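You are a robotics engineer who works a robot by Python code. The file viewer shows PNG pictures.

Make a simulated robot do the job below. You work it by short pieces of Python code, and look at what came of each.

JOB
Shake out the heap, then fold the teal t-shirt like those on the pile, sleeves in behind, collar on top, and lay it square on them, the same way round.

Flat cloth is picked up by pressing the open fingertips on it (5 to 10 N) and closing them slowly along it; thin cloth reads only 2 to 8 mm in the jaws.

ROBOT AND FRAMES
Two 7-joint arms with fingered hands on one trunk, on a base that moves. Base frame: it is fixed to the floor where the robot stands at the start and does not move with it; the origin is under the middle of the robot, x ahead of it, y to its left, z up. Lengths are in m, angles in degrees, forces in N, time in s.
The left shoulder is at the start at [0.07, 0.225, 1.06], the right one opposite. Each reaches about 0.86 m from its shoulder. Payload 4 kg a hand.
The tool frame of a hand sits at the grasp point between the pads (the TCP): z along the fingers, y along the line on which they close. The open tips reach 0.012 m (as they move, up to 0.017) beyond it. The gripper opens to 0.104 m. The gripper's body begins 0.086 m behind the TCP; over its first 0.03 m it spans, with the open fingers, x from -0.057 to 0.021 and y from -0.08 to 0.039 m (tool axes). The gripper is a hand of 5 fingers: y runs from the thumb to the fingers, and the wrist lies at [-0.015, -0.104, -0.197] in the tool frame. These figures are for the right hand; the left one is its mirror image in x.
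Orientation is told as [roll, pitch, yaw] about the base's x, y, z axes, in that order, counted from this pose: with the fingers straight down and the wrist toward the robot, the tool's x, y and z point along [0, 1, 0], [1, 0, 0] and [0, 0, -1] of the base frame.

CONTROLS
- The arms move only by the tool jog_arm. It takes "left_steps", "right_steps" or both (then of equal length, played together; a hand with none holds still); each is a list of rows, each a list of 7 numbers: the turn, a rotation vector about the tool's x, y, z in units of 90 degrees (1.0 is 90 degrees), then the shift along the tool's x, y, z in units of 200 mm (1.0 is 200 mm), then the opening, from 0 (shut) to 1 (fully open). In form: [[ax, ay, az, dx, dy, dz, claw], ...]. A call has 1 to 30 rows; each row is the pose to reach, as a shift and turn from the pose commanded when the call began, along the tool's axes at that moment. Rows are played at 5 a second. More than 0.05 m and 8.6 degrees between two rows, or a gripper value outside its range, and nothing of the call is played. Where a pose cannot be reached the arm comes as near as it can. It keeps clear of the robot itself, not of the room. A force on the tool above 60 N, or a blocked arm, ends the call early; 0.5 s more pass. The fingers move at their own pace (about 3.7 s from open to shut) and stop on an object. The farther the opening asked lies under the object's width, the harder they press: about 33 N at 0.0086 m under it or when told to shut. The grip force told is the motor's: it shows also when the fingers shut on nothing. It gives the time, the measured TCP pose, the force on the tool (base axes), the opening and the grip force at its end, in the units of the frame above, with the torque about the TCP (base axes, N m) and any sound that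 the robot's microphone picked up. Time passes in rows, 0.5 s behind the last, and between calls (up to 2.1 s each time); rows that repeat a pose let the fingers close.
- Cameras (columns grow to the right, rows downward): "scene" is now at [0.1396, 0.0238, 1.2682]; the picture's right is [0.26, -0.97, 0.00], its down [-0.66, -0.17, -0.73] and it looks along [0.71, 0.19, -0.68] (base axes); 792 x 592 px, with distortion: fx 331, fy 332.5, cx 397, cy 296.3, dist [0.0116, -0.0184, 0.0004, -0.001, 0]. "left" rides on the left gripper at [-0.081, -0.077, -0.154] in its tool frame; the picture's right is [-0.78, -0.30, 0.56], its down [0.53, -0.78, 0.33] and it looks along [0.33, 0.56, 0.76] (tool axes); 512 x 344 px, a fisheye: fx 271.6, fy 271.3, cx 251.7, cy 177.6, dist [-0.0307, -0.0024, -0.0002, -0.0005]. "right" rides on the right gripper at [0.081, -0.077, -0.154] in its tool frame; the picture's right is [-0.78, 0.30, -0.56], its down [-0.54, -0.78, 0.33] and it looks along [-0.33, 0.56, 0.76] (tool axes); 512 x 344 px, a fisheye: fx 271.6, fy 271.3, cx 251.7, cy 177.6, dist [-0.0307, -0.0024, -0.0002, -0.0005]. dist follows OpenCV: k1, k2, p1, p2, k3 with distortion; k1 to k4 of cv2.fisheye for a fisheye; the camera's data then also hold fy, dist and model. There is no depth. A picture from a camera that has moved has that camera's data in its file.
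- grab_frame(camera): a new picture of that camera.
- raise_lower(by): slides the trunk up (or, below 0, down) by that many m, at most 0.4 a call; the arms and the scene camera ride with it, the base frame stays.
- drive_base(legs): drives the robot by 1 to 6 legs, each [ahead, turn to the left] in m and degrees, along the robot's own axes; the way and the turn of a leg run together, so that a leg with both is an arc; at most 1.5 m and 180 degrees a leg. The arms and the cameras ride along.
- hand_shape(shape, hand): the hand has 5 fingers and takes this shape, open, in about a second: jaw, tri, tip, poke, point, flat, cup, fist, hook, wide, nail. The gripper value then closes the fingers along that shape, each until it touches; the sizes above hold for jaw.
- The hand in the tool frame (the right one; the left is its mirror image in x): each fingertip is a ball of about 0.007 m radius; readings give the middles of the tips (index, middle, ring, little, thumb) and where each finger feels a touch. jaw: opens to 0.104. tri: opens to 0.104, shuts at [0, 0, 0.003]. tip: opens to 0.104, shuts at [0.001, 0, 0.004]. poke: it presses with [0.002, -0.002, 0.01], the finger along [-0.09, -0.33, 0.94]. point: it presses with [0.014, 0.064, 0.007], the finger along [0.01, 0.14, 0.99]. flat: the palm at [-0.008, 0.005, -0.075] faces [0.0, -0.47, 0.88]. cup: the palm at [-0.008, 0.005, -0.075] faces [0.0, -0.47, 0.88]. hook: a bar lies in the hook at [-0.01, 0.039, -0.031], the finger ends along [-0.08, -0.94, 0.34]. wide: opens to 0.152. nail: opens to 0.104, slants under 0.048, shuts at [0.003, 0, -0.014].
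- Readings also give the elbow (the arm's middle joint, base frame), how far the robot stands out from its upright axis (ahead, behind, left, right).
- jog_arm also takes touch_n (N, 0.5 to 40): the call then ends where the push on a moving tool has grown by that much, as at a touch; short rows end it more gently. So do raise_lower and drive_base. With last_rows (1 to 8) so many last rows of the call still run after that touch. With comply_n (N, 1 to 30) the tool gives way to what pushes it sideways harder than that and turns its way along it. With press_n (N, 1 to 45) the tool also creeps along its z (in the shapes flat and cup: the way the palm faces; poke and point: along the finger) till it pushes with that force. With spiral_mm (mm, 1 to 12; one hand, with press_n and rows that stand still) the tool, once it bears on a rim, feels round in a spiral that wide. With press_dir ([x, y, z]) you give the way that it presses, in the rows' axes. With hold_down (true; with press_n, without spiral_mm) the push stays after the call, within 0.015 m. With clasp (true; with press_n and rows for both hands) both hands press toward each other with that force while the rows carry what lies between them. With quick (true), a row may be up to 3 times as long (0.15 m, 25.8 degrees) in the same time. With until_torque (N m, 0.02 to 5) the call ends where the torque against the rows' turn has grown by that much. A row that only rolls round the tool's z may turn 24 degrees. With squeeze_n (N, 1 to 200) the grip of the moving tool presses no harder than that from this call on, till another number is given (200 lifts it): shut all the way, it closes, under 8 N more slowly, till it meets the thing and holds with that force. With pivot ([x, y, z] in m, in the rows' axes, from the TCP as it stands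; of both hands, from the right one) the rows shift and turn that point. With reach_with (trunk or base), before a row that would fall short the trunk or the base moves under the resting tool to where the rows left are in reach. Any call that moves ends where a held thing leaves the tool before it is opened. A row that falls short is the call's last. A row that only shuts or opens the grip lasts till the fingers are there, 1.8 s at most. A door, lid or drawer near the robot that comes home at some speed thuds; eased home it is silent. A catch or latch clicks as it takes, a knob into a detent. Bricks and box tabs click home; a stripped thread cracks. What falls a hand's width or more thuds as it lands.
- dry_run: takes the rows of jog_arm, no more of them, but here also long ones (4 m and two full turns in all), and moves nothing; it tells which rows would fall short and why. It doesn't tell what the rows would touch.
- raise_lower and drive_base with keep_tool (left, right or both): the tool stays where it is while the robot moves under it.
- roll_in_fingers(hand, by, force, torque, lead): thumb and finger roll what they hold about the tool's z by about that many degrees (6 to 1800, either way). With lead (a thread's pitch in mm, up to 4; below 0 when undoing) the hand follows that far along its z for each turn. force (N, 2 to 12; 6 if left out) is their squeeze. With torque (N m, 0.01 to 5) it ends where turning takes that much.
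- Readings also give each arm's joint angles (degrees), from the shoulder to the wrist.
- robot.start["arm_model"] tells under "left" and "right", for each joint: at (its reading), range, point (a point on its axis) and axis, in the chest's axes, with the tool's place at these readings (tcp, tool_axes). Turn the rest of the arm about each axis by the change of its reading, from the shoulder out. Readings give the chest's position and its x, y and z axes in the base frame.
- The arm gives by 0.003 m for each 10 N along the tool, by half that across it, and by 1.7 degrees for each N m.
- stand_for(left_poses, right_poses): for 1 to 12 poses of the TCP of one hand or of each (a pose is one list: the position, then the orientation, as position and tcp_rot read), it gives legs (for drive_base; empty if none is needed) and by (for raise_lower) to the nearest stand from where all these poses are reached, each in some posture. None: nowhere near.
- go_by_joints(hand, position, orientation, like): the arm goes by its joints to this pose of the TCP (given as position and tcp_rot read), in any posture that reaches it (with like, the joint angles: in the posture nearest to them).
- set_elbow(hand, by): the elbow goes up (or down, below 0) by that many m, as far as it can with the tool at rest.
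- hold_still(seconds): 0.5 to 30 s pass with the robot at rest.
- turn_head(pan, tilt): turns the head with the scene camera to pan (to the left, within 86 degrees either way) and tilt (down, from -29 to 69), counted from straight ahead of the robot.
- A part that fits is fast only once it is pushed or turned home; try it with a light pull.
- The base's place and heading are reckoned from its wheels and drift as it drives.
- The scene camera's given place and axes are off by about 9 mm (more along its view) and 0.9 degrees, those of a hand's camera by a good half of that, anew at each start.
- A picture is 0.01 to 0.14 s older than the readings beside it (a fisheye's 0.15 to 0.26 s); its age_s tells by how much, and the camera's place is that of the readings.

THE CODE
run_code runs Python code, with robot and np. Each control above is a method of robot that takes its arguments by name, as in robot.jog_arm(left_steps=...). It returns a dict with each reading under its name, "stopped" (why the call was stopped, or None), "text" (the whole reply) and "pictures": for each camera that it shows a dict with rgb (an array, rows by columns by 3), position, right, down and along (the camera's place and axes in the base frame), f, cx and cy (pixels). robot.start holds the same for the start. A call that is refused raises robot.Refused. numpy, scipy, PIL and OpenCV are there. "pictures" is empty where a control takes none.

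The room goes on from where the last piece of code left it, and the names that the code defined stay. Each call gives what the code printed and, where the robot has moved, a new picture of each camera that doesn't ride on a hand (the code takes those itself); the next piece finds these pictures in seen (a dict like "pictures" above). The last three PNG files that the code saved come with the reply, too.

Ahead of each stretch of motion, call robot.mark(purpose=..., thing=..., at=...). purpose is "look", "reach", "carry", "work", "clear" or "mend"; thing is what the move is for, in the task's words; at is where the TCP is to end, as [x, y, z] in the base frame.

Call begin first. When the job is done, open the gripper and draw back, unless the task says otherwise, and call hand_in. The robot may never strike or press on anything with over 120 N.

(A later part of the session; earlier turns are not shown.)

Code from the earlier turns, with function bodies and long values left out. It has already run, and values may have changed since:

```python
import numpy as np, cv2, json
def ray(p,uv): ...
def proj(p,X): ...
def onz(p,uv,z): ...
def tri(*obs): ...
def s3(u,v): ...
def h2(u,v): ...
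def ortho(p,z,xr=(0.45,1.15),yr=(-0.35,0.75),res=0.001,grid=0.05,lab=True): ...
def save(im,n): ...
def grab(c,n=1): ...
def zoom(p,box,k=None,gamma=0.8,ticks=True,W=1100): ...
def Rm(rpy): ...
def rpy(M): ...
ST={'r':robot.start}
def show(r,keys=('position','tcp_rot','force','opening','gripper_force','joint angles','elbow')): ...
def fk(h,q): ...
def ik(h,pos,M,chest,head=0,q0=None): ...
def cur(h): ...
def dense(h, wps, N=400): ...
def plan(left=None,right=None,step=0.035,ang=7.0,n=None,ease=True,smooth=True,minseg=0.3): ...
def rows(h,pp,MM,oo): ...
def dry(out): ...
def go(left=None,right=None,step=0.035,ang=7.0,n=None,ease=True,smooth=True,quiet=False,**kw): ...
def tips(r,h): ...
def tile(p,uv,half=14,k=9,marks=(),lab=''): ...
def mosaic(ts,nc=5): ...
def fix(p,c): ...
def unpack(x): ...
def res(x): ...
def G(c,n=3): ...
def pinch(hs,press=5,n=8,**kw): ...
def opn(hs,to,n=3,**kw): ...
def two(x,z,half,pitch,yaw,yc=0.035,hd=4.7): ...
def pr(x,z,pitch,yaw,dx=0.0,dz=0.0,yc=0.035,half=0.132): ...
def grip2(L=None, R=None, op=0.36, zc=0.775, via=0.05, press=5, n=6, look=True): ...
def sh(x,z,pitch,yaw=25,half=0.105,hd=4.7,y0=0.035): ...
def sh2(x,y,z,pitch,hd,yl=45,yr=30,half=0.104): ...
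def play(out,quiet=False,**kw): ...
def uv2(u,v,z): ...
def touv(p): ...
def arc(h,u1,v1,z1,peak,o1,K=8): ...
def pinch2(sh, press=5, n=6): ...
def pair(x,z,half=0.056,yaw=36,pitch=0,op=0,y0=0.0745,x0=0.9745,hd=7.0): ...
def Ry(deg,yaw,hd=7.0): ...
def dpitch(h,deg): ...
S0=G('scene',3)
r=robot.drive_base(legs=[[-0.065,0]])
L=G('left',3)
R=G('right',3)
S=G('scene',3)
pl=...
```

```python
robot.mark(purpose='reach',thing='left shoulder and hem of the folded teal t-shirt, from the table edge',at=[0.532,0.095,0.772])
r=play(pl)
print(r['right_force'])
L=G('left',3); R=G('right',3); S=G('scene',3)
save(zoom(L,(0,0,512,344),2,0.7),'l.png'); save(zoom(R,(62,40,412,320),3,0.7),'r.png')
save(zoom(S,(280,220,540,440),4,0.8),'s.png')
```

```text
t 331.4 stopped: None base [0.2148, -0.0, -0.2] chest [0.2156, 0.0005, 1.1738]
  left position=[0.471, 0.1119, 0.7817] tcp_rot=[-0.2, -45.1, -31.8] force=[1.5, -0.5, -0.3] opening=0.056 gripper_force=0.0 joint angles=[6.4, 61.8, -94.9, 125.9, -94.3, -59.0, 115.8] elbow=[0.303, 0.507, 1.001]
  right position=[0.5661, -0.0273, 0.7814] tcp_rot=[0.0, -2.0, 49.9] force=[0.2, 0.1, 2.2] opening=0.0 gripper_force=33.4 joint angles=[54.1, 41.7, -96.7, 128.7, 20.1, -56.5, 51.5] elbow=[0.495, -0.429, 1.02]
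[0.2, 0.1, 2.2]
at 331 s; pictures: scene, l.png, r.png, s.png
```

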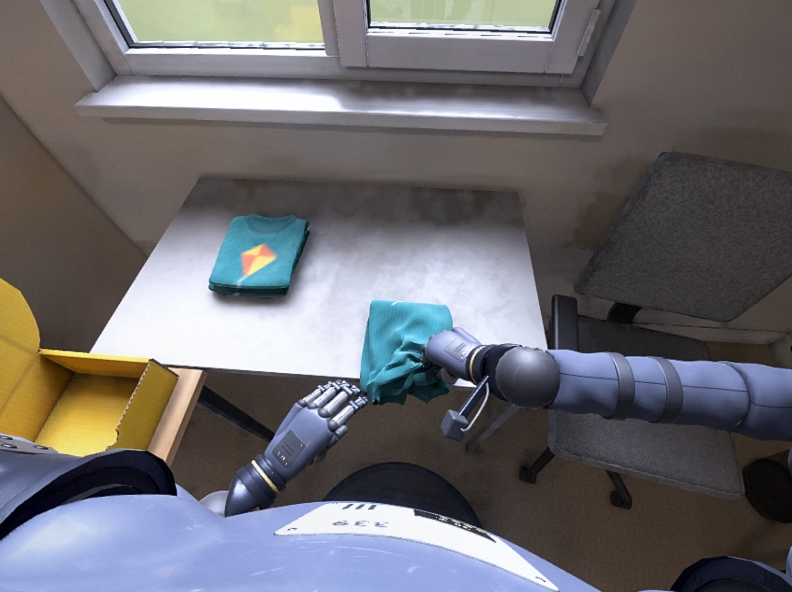

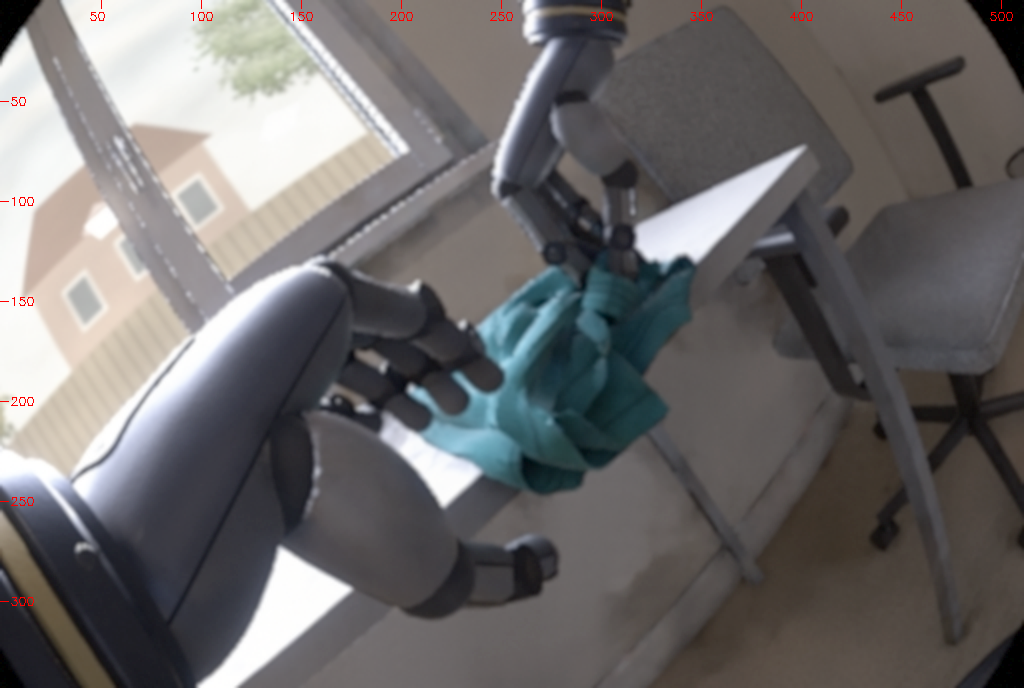

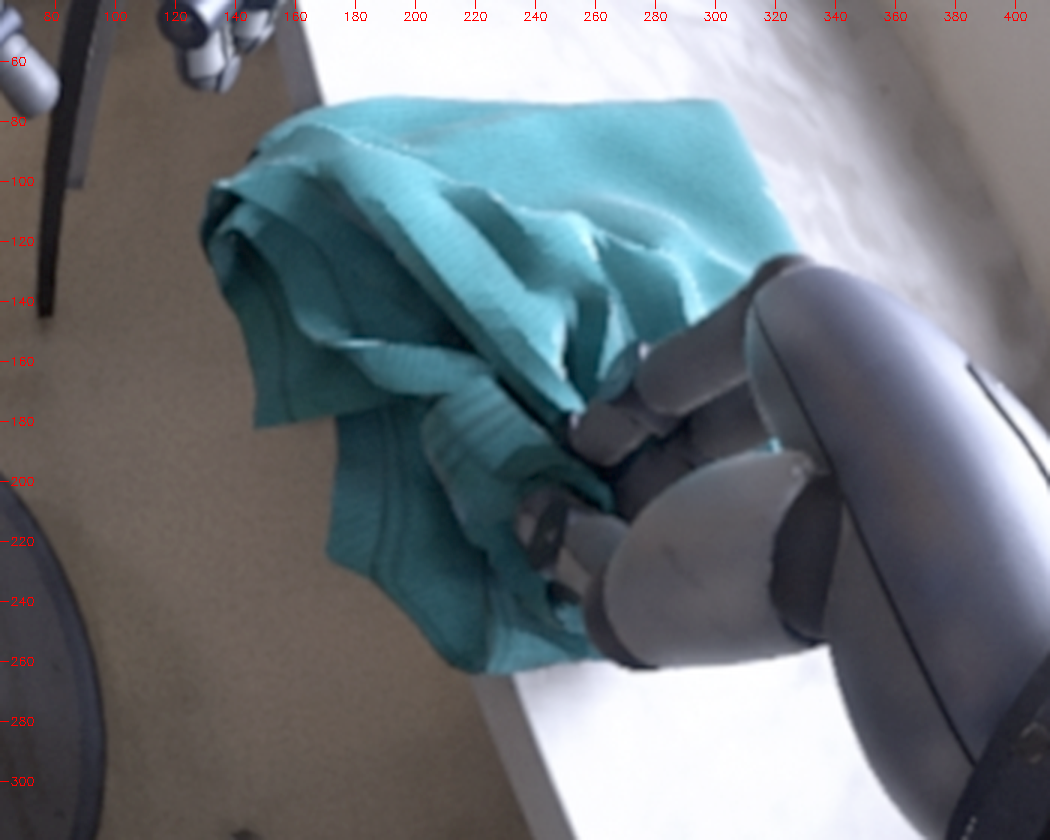

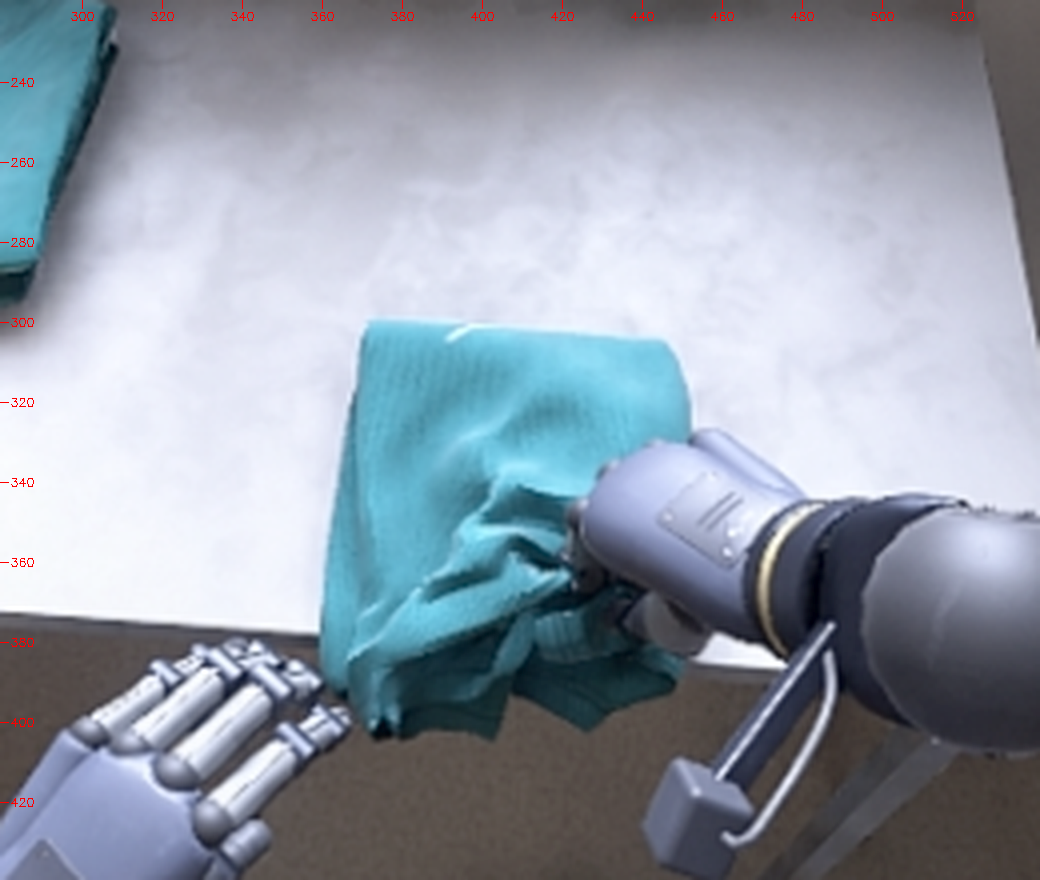

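```python
print('flap corner',tri((L,(333,204)),(R,(147,182)),(S,(403,404))))
print('hem corner',tri((L,(303,232)),(R,(129,117)),(S,(375,404))))
r=ST['r']
def segd(a,b,c,d):
    A=np.linspace(a,b,60); B=np.linspace(c,d,60); return np.linalg.norm(A[:,None]-B[None],axis=2).min()
bx0,bx1=np.array([0.24,0.402,0.85]),np.array([0.49,0.449,0.85])
ch=np.array(r['chest position'])
q=np.array(r['left_joint angles'])
for p,a in (((0.468,0.108,0.775),(0,-55,-28)),((0.47,0.105,0.768),(0,-65,-24)),((0.475,0.10,0.765),(0,-75,-20)),((0.50,0.097,0.762),(0,-75,-20)),((0.53,0.094,0.762),(0,-75,-20))):
    q,e1,e2,el=ik('left',p,Rm(a),ch,0,q.astype(float))
    w=np.array(p)+Rm(a)@np.array([0.015,-0.104,-0.197])
    print(p,a,q,e1,e2,el,w.round(3),'clear',round(segd(el,w,bx0,bx1),3))
save(zoom(L,(180,100,380,290),5,0.6),'l.png')
```

```text
flap corner (array([0.5183, 0.0289, 0.7306]), array([0.0023, 0.0025, 0.0005]))
hem corner (array([0.5048, 0.0789, 0.7419]), array([0.0044, 0.0032, 0.0023]))
(0.468, 0.108, 0.775) (0, -55, -28) [   4.   55.  -96.  116. -105.  -70.  122.] 0.0 0.0 [0.297 0.486 0.971] [0.28  0.225 0.803] clear 0.061
(0.47, 0.105, 0.768) (0, -65, -24) [   2.   48.  -96.  106. -113.  -81.  126.] 0.0 0.0 [0.294 0.459 0.94 ] [0.273 0.209 0.757] clear 0.044
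(0.475, 0.1, 0.765) (0, -75, -20) [   2.   41.  -94.   95. -118.  -91.  129.] 0.0 0.0 [0.292 0.428 0.913] [0.276 0.188 0.716] clear 0.038
(0.5, 0.097, 0.762) (0, -75, -20) [   4.   41.  -93.   95. -116.  -89.  130.] 0.0 0.0 [0.303 0.425 0.911] [0.301 0.185 0.713] clear 0.04
(0.53, 0.094, 0.762) (0, -75, -20) [   7.   40.  -92.   94. -114.  -86.  131.] 0.0 0.0 [0.317 0.422 0.91 ] [0.331 0.182 0.713] clear 0.043
at 331 s; pictures: l.png
```

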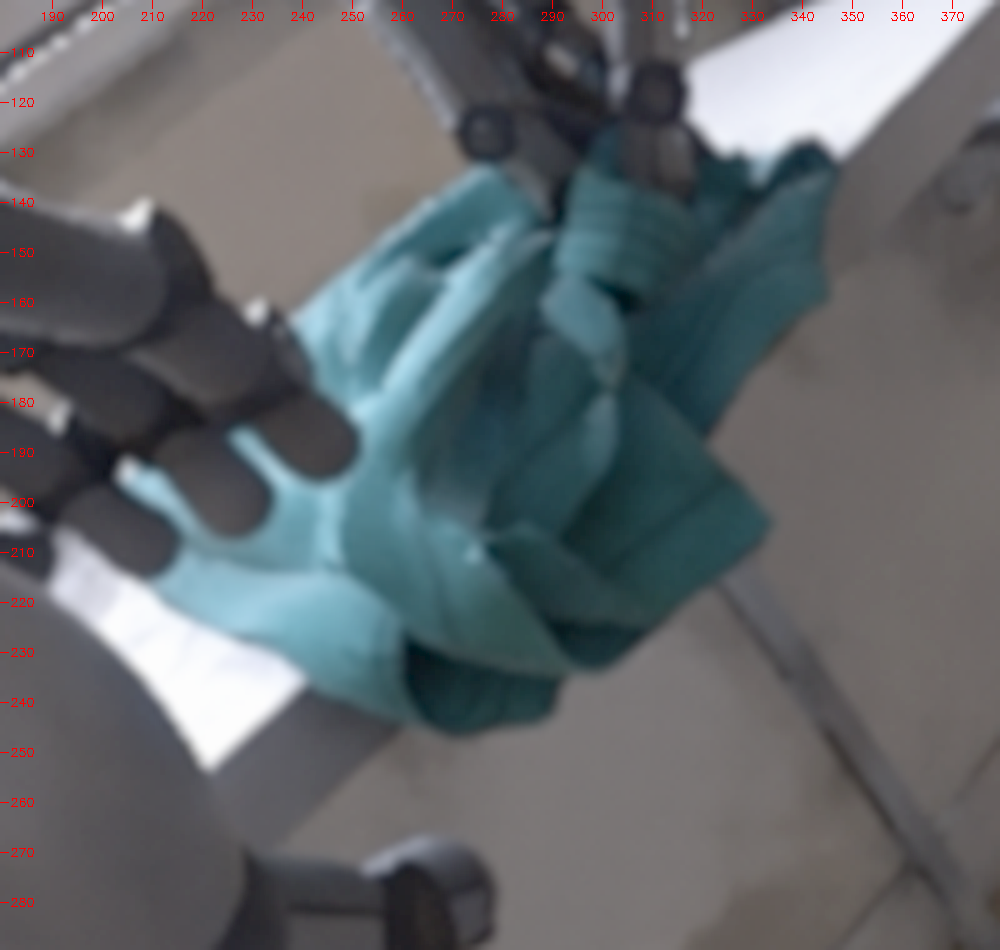

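```python
r=robot.raise_lower(by=0.08,keep_tool='both'); show(r)
ch=np.array(r['chest position']); q=np.array(r['left_joint angles'])
for p,a in (((0.468,0.108,0.775),(0,-55,-28)),((0.47,0.105,0.768),(0,-65,-24)),((0.475,0.10,0.765),(0,-75,-20)),((0.53,0.094,0.76),(0,-75,-20))):
    q,e1,e2,el=ik('left',p,Rm(a),ch,0,q.astype(float))
    w=np.array(p)+Rm(a)@np.array([0.015,-0.104,-0.197])
    print(p,a,q,e1,e2,el,w.round(3),'clear',round(segd(el,w,bx0,bx1),3))
```

```text
t 333.2 stopped: None base [0.2148, -0.0, -0.2] chest [0.2155, 0.0005, 1.2541]
  left position=[0.4709, 0.112, 0.7814] tcp_rot=[0.0, -45.0, -31.9] force=[0.0, 0.1, -1.6] opening=0.056 gripper_force=0.0 joint angles=[6.6, 53.4, -96.1, 108.3, -99.1, -61.5, 126.1] elbow=[0.307, 0.479, 1.043]
  right position=[0.5658, -0.0273, 0.7809] tcp_rot=[0.0, -1.9, 49.9] force=[0.8, 0.1, 1.4] opening=0.0 gripper_force=32.6 joint angles=[45.9, 39.2, -99.0, 116.7, 10.4, -47.3, 52.6] elbow=[0.477, -0.418, 1.065]
(0.468, 0.108, 0.775) (0, -55, -28) [   4.   47.  -96.   98. -108.  -74.  132.] 0.0 0.0 [0.3   0.452 1.014] [0.28  0.225 0.803] clear 0.092
(0.47, 0.105, 0.768) (0, -65, -24) [   2.   39.  -95.   85. -113.  -85.  137.] 0.0 0.0 [0.293 0.418 0.986] [0.273 0.209 0.757] clear 0.085
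(0.475, 0.1, 0.765) (0, -75, -20) [   1.   31.  -94.   72. -117.  -96.  140.] 0.0 0.0 [0.29  0.378 0.961] [0.276 0.188 0.716] clear 0.093
(0.53, 0.094, 0.76) (0, -75, -20) [   6.   29.  -92.   70. -114.  -92.  143.] 0.0 0.0 [0.315 0.369 0.958] [0.331 0.182 0.711] clear 0.102
at 333 s; pictures: scene
```

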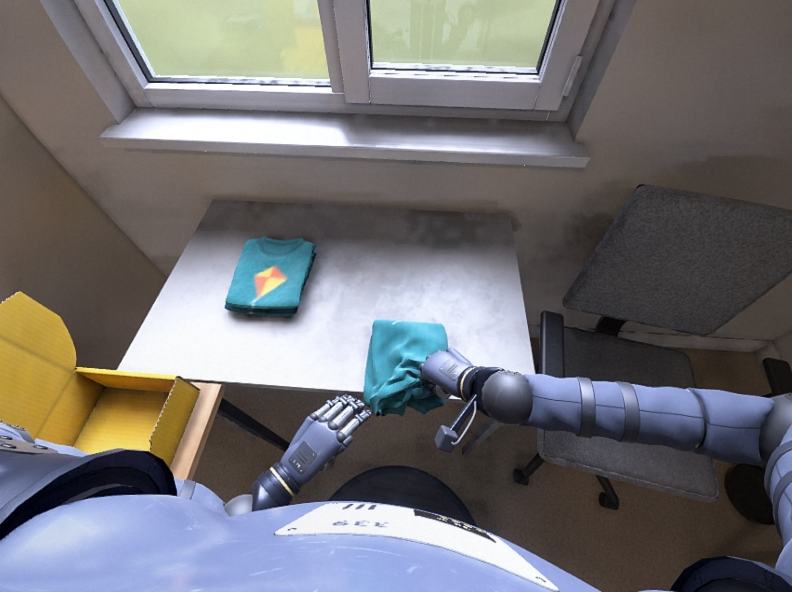

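```python
pl=plan(left=[((0.475,0.103,0.766),(0,-66,-23),0.8),((0.505,0.092,0.761),(0,-72,-20),0.85),((0.544,0.083,0.762),(0,-72,-20),0.85)],step=0.014)
d=dry(pl)
if 'every row' in d['text']:
    r=play(pl,touch_n=8)
    print(r['left_fingertips'])
    L=G('left',3); R=G('right',3); S=G('scene',3)
    save(zoom(L,(130,60,430,344),3,0.6),'l.png'); save(zoom(R,(62,40,412,320),3,0.7),'r.png')
    save(zoom(S,(280,260,540,480),4,0.8),'s.png')
```

```text
dry 11 rows: every row is in reach
left fingertips at the last pose, as now bent (base frame): [[0.556, 0.072, 0.794], [0.562, 0.088, 0.795], [0.564, 0.105, 0.796], [0.559, 0.123, 0.802], [0.536, 0.086, 0.727]]
t 337.4 stopped: None base [0.2148, -0.0, -0.2] chest [0.2157, 0.0005, 1.254]
  left position=[0.5439, 0.0829, 0.7618] tcp_rot=[-0.1, -71.9, -20.2] force=[-4.0, 1.0, -2.5] opening=0.0878 gripper_force=0.0 joint angles=[6.5, 30.0, -90.7, 73.8, -112.8, -86.7, 141.3] elbow=[0.319, 0.373, 0.96]
  right position=[0.5661, -0.0274, 0.7815] tcp_rot=[0.0, -1.9, 49.9] force=[0.6, 0.3, 0.6] opening=0.0 gripper_force=33.3 joint angles=[46.0, 39.3, -99.0, 116.8, 10.4, -47.4, 52.6] elbow=[0.477, -0.418, 1.066]
[[-0.0057, 0.0507, 0.0038], [0.0101, 0.0505, 0.0037], [0.0273, 0.0523, 0.0], [0.0427, 0.0504, -0.0159], [0.0001, -0.0521, 0.0029]]
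at 337 s; pictures: scene, l.png, r.png, s.png
```

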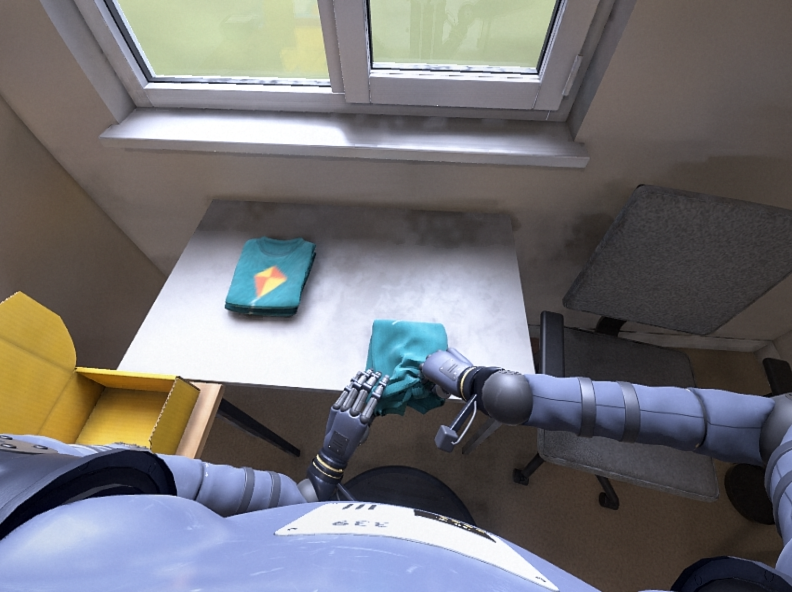

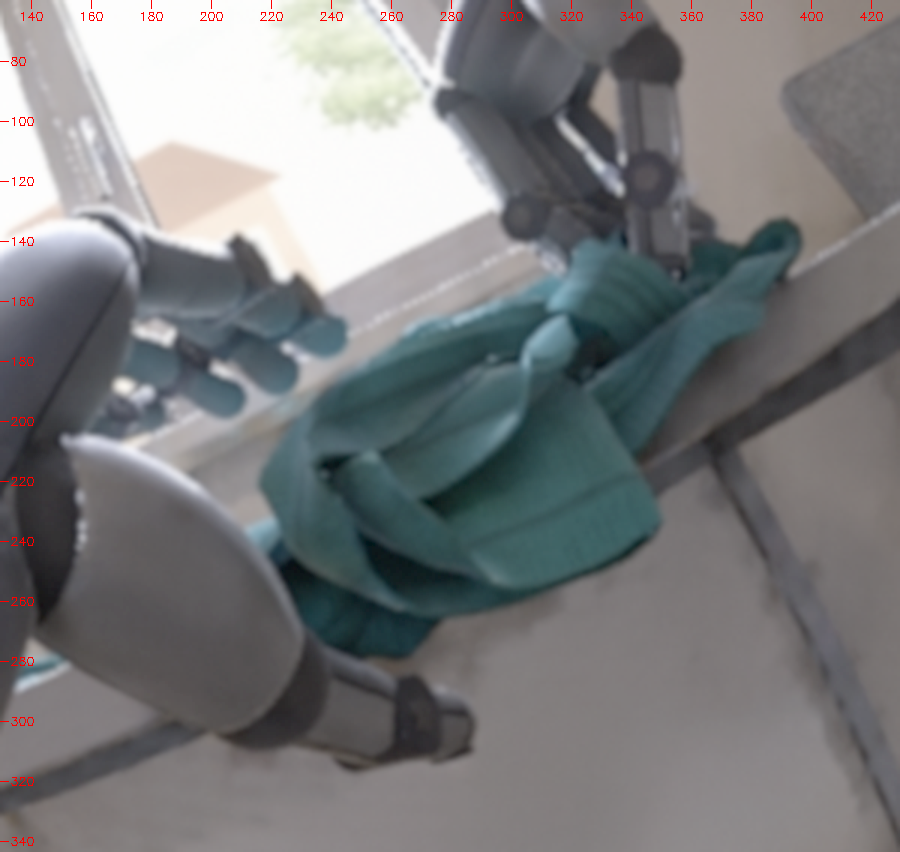

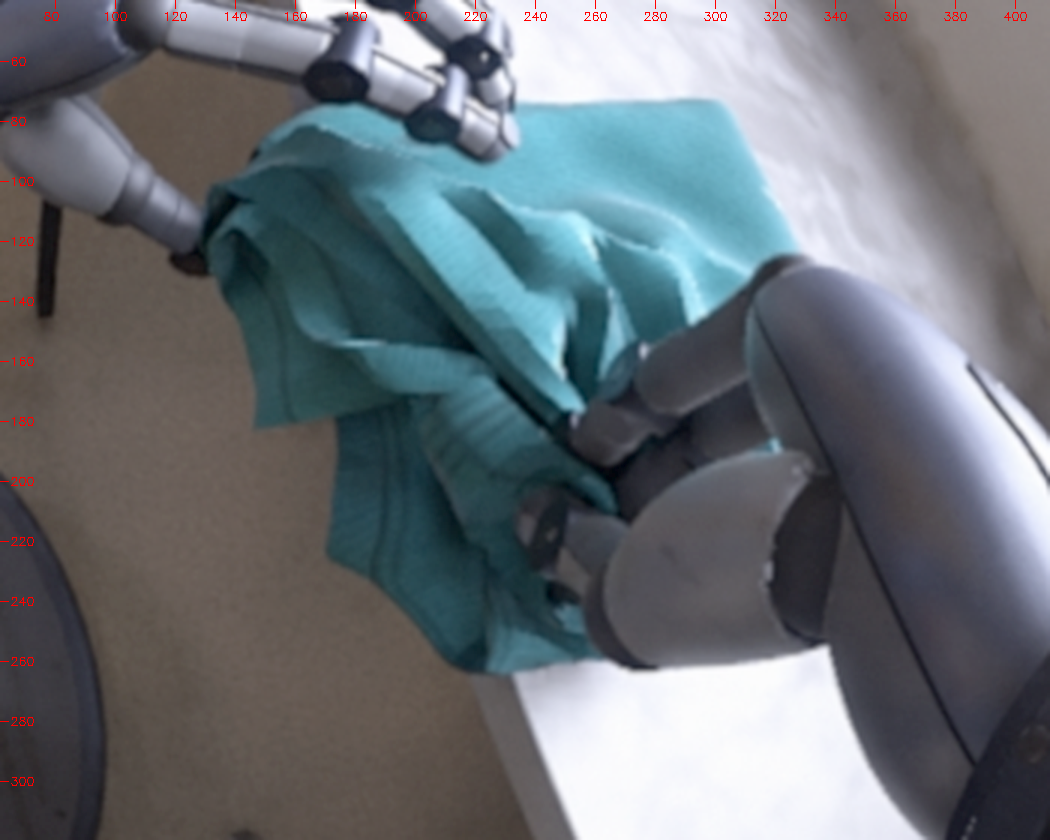

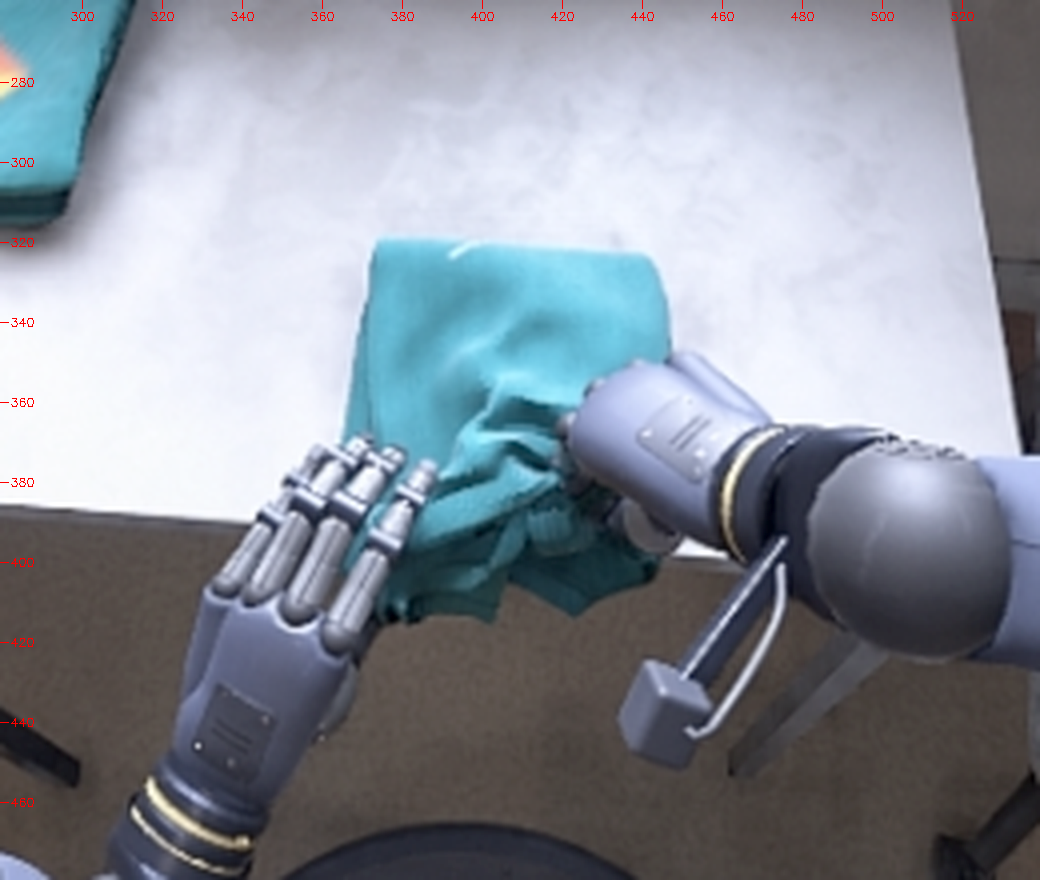

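```python
def ony(pic,uv,y):
    a=onz(pic,uv,0.0); b=onz(pic,uv,1.5)
    o=np.array(pic['position']) if 'position' in pic else None
    dd=ray(pic,uv); dd=dd[1] if isinstance(dd,tuple) else dd
    return o+dd*(y-o[1])/dd[1]
try:
    for y in (0.08,0.086,0.092): print(np.round(ony(L,(265,278),y),3),np.round(ony(L,(276,268),y),3))
except Exception as e: print('err',e)
pl=plan(left=[((0.5315,0.088,0.772),(0,-72,-20),0.0)],n=16,ease=False)
r=play(pl); r=opn(['left'],0,n=1); show(r); print(r['left_fingertips'])
L=G('left',3); R=G('right',3); S=G('scene',3)
save(zoom(L,(130,60,430,344),3,0.6),'l.png'); save(zoom(R,(62,40,412,320),3,0.7),'r.png')
```

```text
[0.476 0.08  0.731] [0.546 0.08  0.73 ]
[0.518 0.086 0.729] [0.613 0.086 0.728]
[0.56  0.092 0.727] [0.68  0.092 0.726]
t 341.0 stopped: None base [0.2148, -0.0, -0.2] chest [0.2156, 0.0004, 1.254]
  left position=[0.5317, 0.0886, 0.7725] tcp_rot=[0.0, -72.0, -19.8] force=[-0.8, -0.5, -2.7] opening=0.011 gripper_force=33.0 joint angles=[5.4, 32.1, -90.8, 77.6, -113.2, -87.2, 139.2] elbow=[0.312, 0.384, 0.965]
  right position=[0.566, -0.0274, 0.7815] tcp_rot=[0.0, -1.9, 49.9] force=[0.5, 0.6, 0.6] opening=0.0 gripper_force=32.9 joint angles=[46.0, 39.2, -99.0, 116.8, 10.5, -47.4, 52.6] elbow=[0.477, -0.418, 1.066]
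t 341.9 stopped: None base [0.2148, -0.0, -0.2] chest [0.2156, 0.0003, 1.254]
  left position=[0.5318, 0.0882, 0.7726] tcp_rot=[-0.1, -72.0, -19.7] force=[-1.2, -0.5, -2.7] opening=0.0076 gripper_force=32.8 joint angles=[5.4, 32.1, -90.8, 77.6, -113.2, -87.2, 139.2] elbow=[0.312, 0.384, 0.965]
  right position=[0.566, -0.0274, 0.7815] tcp_rot=[0.0, -2.0, 49.9] force=[0.5, 0.6, 0.7] opening=0.0 gripper_force=32.6 joint angles=[46.0, 39.2, -99.0, 116.8, 10.5, -47.4, 52.6] elbow=[0.477, -0.418, 1.066]
[[-0.0018, 0.0161, 0.0044], [0.0117, 0.013, 0.0038], [0.0289, 0.0072, 0.0002], [0.0421, 0.0086, -0.0124], [0.0004, -0.001, -0.0012]]
at 344 s; pictures: scene, l.png, r.png
```

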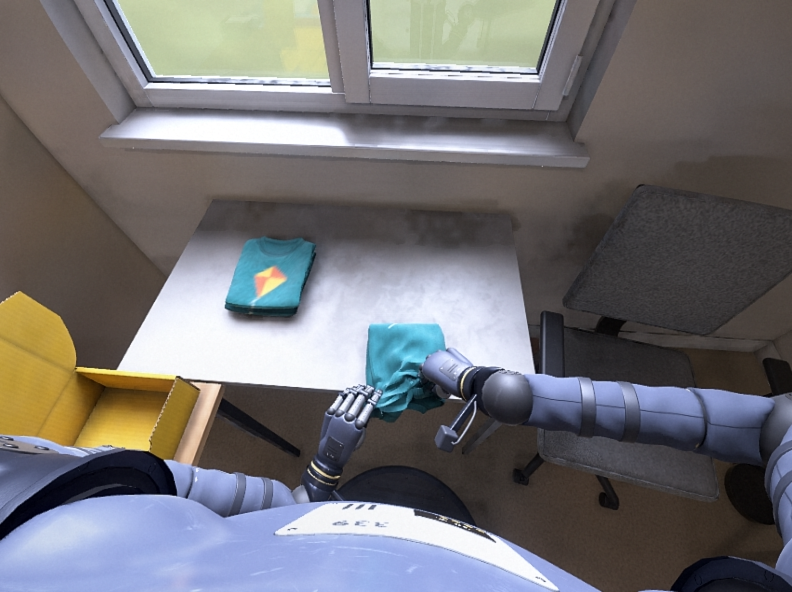

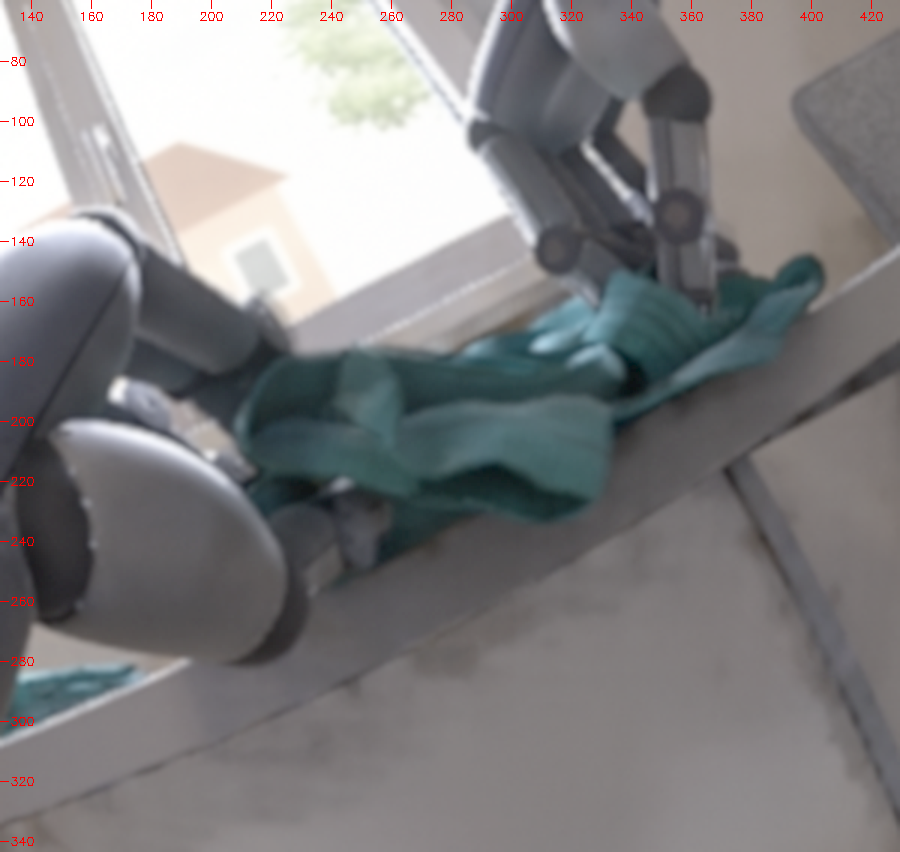

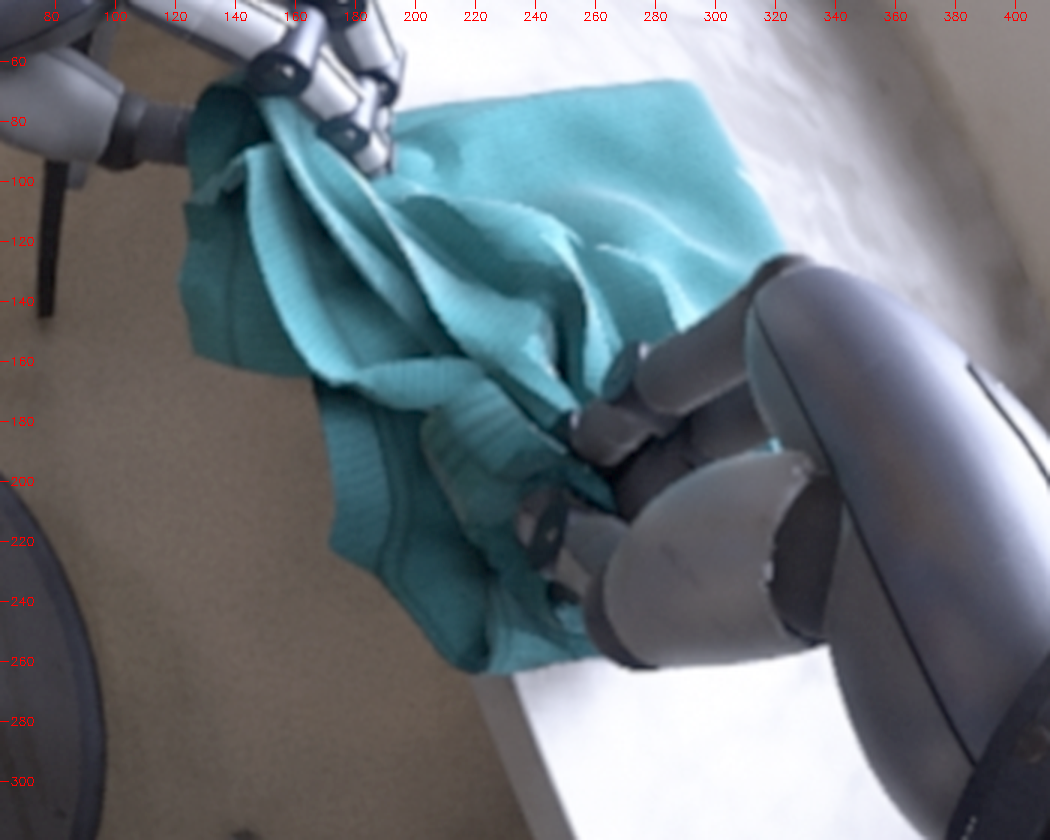

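```python
pl=plan(right=[((0.555,-0.028,0.779),(0,-2,50),0),((0.538,-0.031,0.781),(0,-2,50),0),((0.521,-0.040,0.783),(0,-5,50),0.2),((0.492,-0.050,0.782),(0,-18,46),0.4),((0.475,-0.052,0.778),(0,-45,38),0.58),((0.482,-0.042,0.767),(0,-68,31),0.78)],step=0.012)
d=dry(pl)
if 'every row' in d['text']:
    robot.mark(purpose='reach',thing='right shoulder and hem of the folded teal t-shirt, from the table edge',at=[0.541,-0.022,0.772])
    r=play(pl)
    L=G('left',3); R=G('right',3); S=G('scene',3)
    save(zoom(L,(130,60,430,344),3,0.6),'l.png'); save(zoom(R,(82,60,382,344),3,0.6),'r.png')
    save(zoom(S,(280,260,540,480),4,0.8),'s.png')
```

```text
dry 18 rows: every row is in reach
right fingertips at the last pose, as now bent (base frame): [[0.488, -0.032, 0.777], [0.488, -0.05, 0.763], [0.497, -0.066, 0.766], [0.495, -0.084, 0.773], [0.479, -0.038, 0.771]]
t 350.5 stopped: None base [0.2148, -0.0, -0.2] chest [0.2156, 0.0003, 1.2541]
  left position=[0.5317, 0.0883, 0.7726] tcp_rot=[0.1, -72.0, -19.8] force=[-0.9, 0.0, -1.4] opening=0.007 gripper_force=32.7 joint angles=[5.4, 32.1, -90.8, 77.6, -113.2, -87.2, 139.2] elbow=[0.312, 0.384, 0.965]
  right position=[0.4823, -0.0421, 0.7661] tcp_rot=[-0.2, -67.9, 31.3] force=[0.8, -0.4, 2.3] opening=0.0812 gripper_force=0.0 joint angles=[0.6, 32.8, -88.5, 80.7, -122.4, -77.0, 140.5] elbow=[0.29, -0.386, 0.966]
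at 351 s; pictures: scene, l.png, r.png, s.png
```

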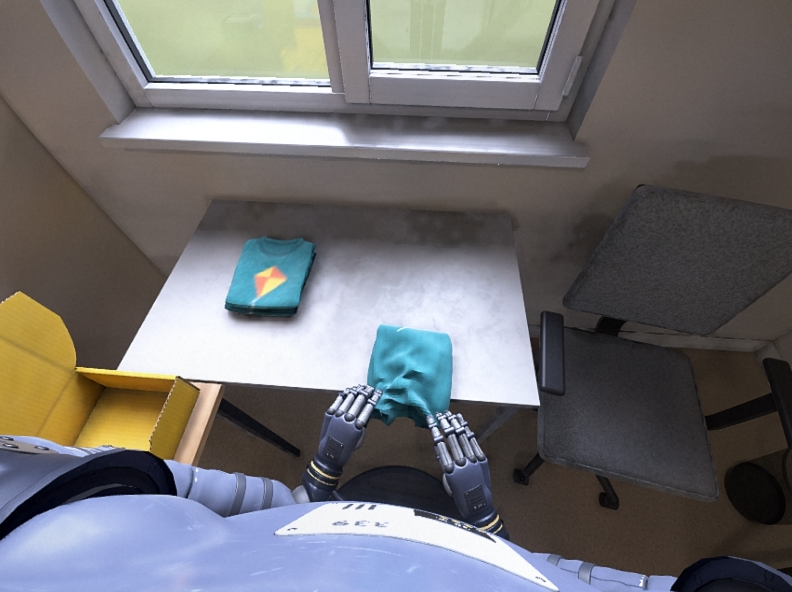

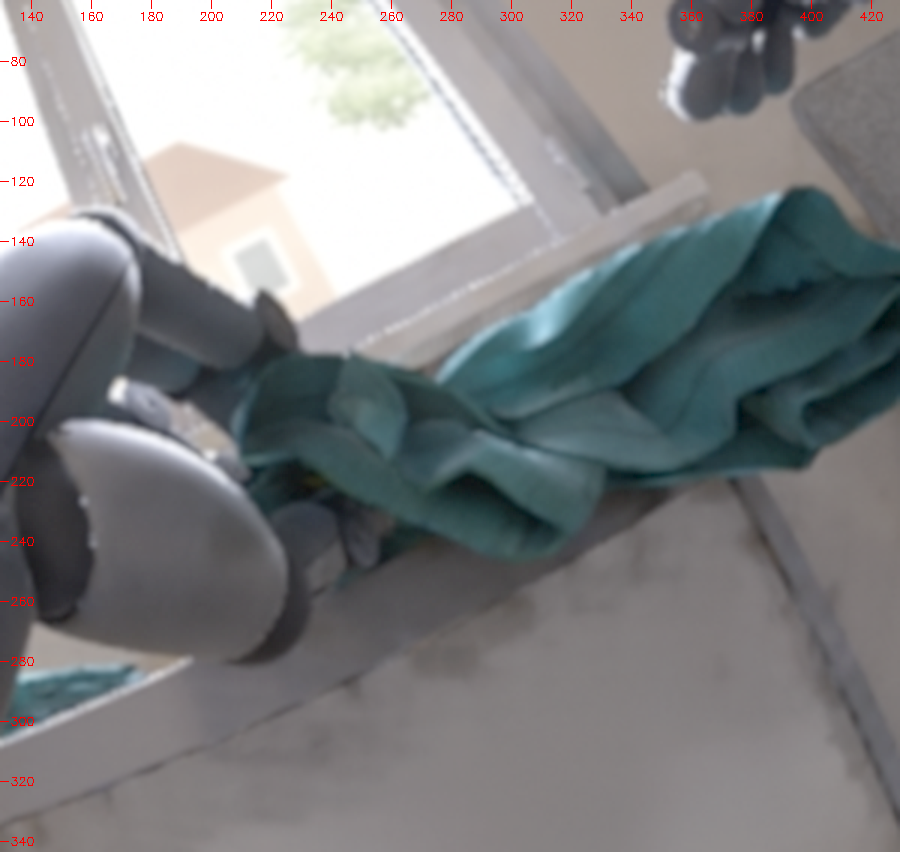

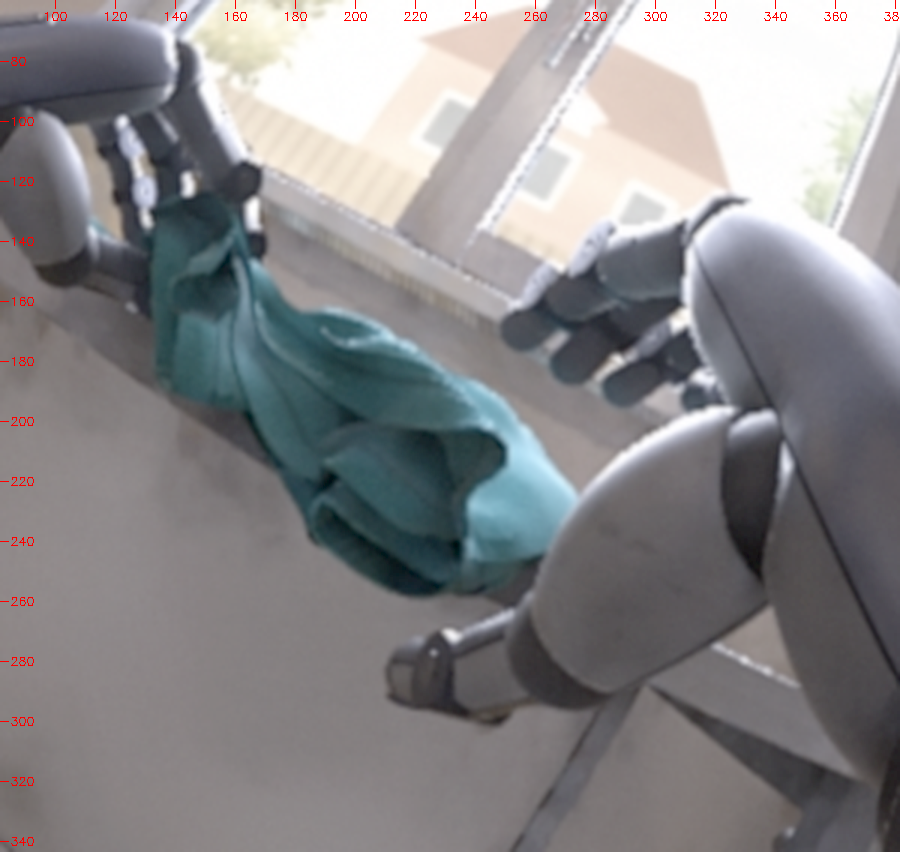

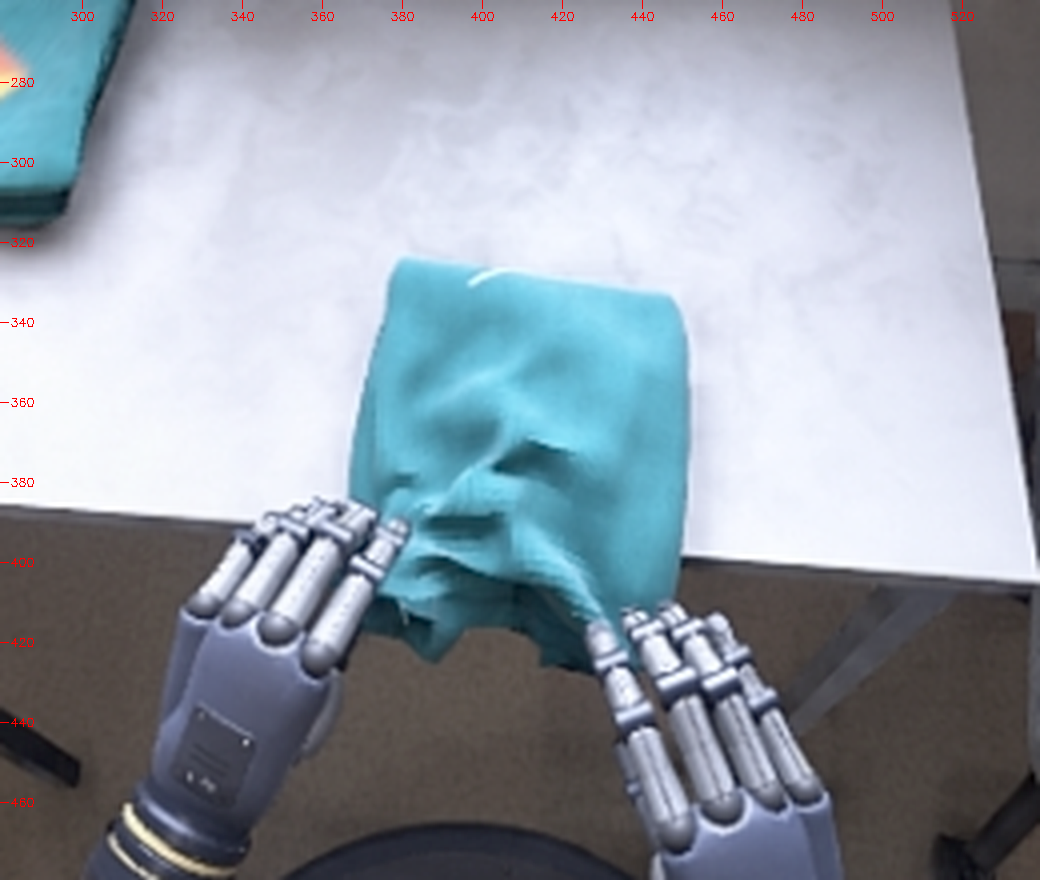

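```python
save(zoom(L,(280,80,512,280),4,0.55),'l.png'); save(zoom(R,(150,150,310,290),6,0.55),'r.png')
for z in (0.775,0.79): print('fold',np.round(onz(S,(379,324),z),3),np.round(onz(S,(448,333.5),z),3))
print('right edge',np.round(onz(S,(450,398),0.768),3),np.round(onz(S,(448,410),0.765),3),np.round(onz(S,(452,360),0.775),3))
print('left edge',np.round(onz(S,(367,382),0.768),3),np.round(onz(S,(372,355),0.775),3))
print('collar tip?',tri((L,(399,215)),(R,(186,240))))
print('flap corner?',tri((L,(378,194)),(R,(186,236)),(S,(414.5,425.5))))
print('hem top',tri((L,(396,127)),(R,(247,208))))
```

```text
fold [0.697 0.113 0.775] [ 0.699 -0.045  0.775]
fold [0.689 0.111 0.79 ] [ 0.691 -0.044  0.79 ]
right edge [ 0.558 -0.062  0.768] [ 0.535 -0.06   0.765] [ 0.638 -0.059  0.775]
left edge [0.563 0.112 0.768] [0.62  0.113 0.775]
collar tip? (array([ 5.128e-01, -4.000e-04,  7.298e-01]), array([0.0001, 0.0001]))
flap corner? (array([0.5027, 0.0028, 0.7409]), array([0.0098, 0.0086, 0.0029]))
hem top (array([ 0.5084, -0.0322,  0.7792]), array([0.0003, 0.0003]))
at 351 s; pictures: l.png, r.png
```

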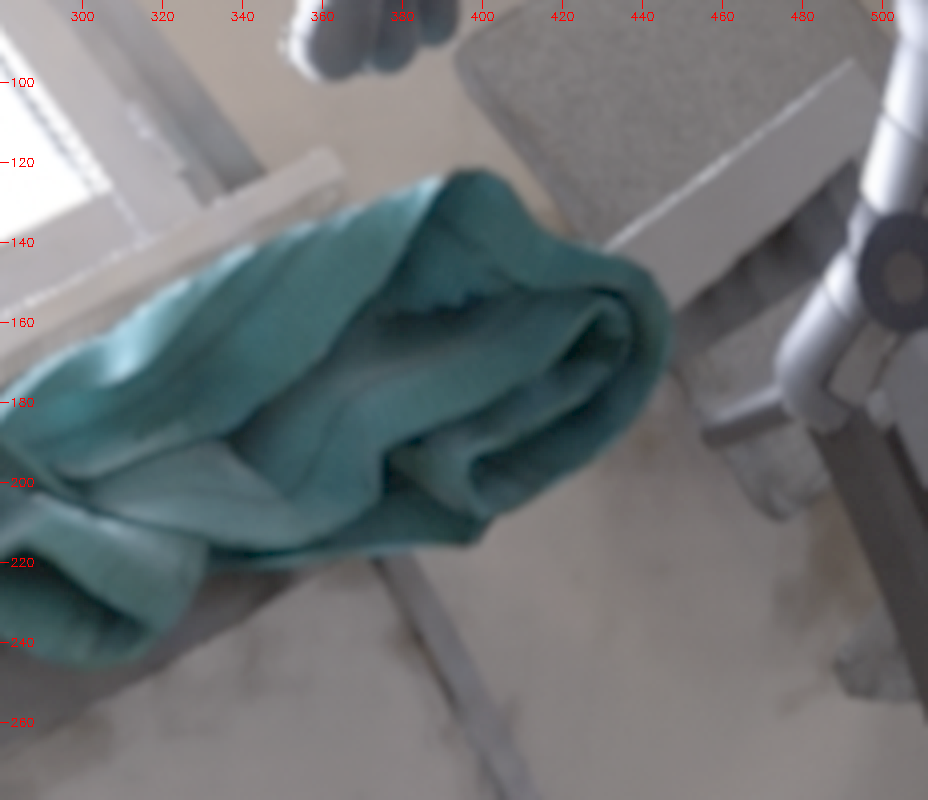

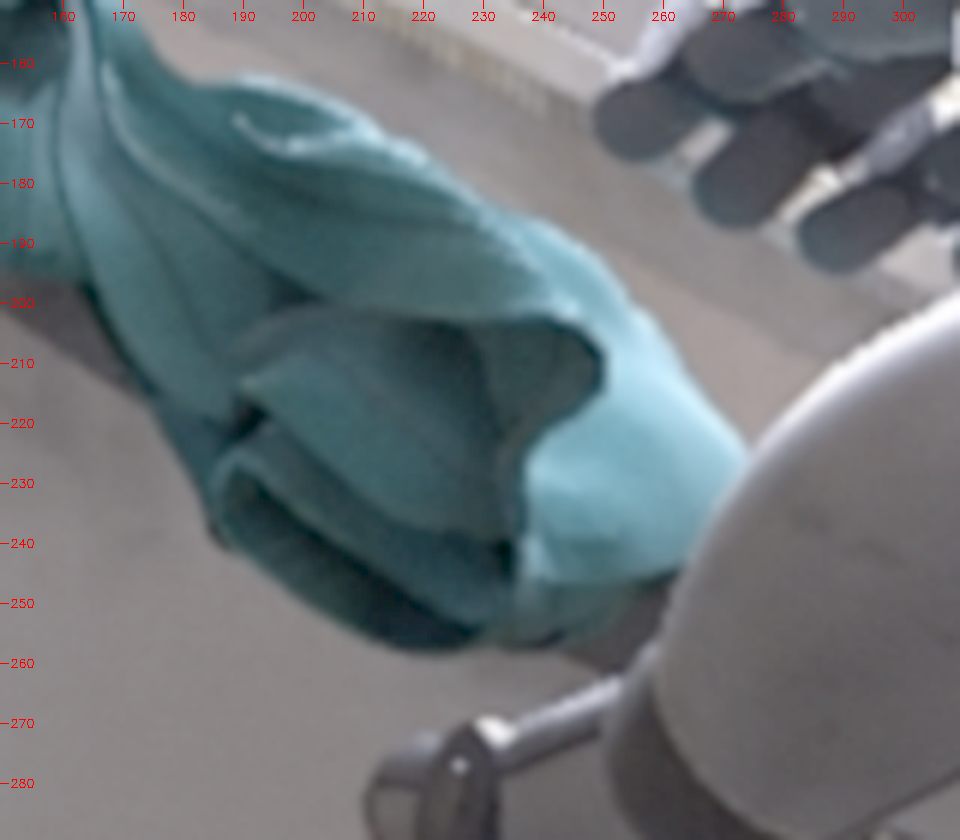

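```python
pl=plan(right=[((0.510,-0.034,0.760),(0,-72,26),0.85),((0.552,-0.022,0.761),(0,-72,25),0.85)],step=0.02)
d=dry(pl)
if 'every row' in d['text']:
    r=play(pl,touch_n=8)
    if not r['stopped']:
        R0=G('right',1)
        pl=plan(right=[((0.5365,-0.029,0.772),(0,-72,25),0.0)],n=16,ease=False)
        pl={'right':tuple(np.concatenate([v,v[-1:]]) for v in pl['right'])}
        r=play(pl); print(r['right_fingertips'])
        L=G('left',3); R=G('right',3); S=G('scene',3)
        save(zoom(L,(130,60,480,344),3,0.6),'l.png'); save(np.hstack([zoom(R0,(82,60,382,344),3,0.6),zoom(R,(82,60,382,344),3,0.6)]),'r.png')
        save(zoom(S,(280,260,540,480),4,0.8),'s.png')
```

```text
dry 5 rows: every row is in reach
right fingertips at the last pose, as now bent (base frame): [[0.566, -0.009, 0.805], [0.573, -0.025, 0.805], [0.577, -0.04, 0.807], [0.571, -0.061, 0.813], [0.541, -0.027, 0.715]]
t 354.1 stopped: None base [0.2148, -0.0, -0.2] chest [0.2157, 0.0004, 1.2541]
  left position=[0.5317, 0.0882, 0.7726] tcp_rot=[0.0, -72.0, -19.8] force=[-0.8, 0.3, -1.7] opening=0.007 gripper_force=33.3 joint angles=[5.4, 32.1, -90.8, 77.6, -113.2, -87.2, 139.2] elbow=[0.312, 0.384, 0.965]
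  right position=[0.552, -0.0221, 0.7614] tcp_rot=[0.2, -72.0, 24.8] force=[1.9, -0.4, 1.2] opening=0.0884 gripper_force=0.1 joint angles=[4.7, 24.0, -84.5, 70.9, -119.7, -78.7, 142.6] elbow=[0.313, -0.34, 0.946]
Traceback (most recent call last):
  File "code8", line 17, in plan
    W={h:dense(h,w) for h,w in (('left',left),('right',right)) if w}
         ~~~~~^^^^^
  File "code8", line 8, in dense
    p,M=cur(h); ps=[p];Ms=[M];os_=[OP[h]]
        ~~~^^^
  File "code8", line 5, in cur
    r=ST['r']; return np.array(r[h+'_position'],float),Rm(r[h+'_tcp_rot'])
                                                       ~~^^^^^^^^^^^^^^^^^
  File "code5", line 5, in Rm
    def Rm(rpy): return Rot.from_euler('xyz',rpy,degrees=True).as_matrix()@R0
                        ~~~~~~~~~~~~~~~~~~~~~~~~~~~~~~~~~~~~~~~~~~~~~~~~~~^~~
ValueError: matmul: Input operand 1 does not have enough dimensions (has 0, gufunc core with signature (n?,k),(k,m?)->(n?,m?) requires 1)
at 354 s; pictures: scene
```

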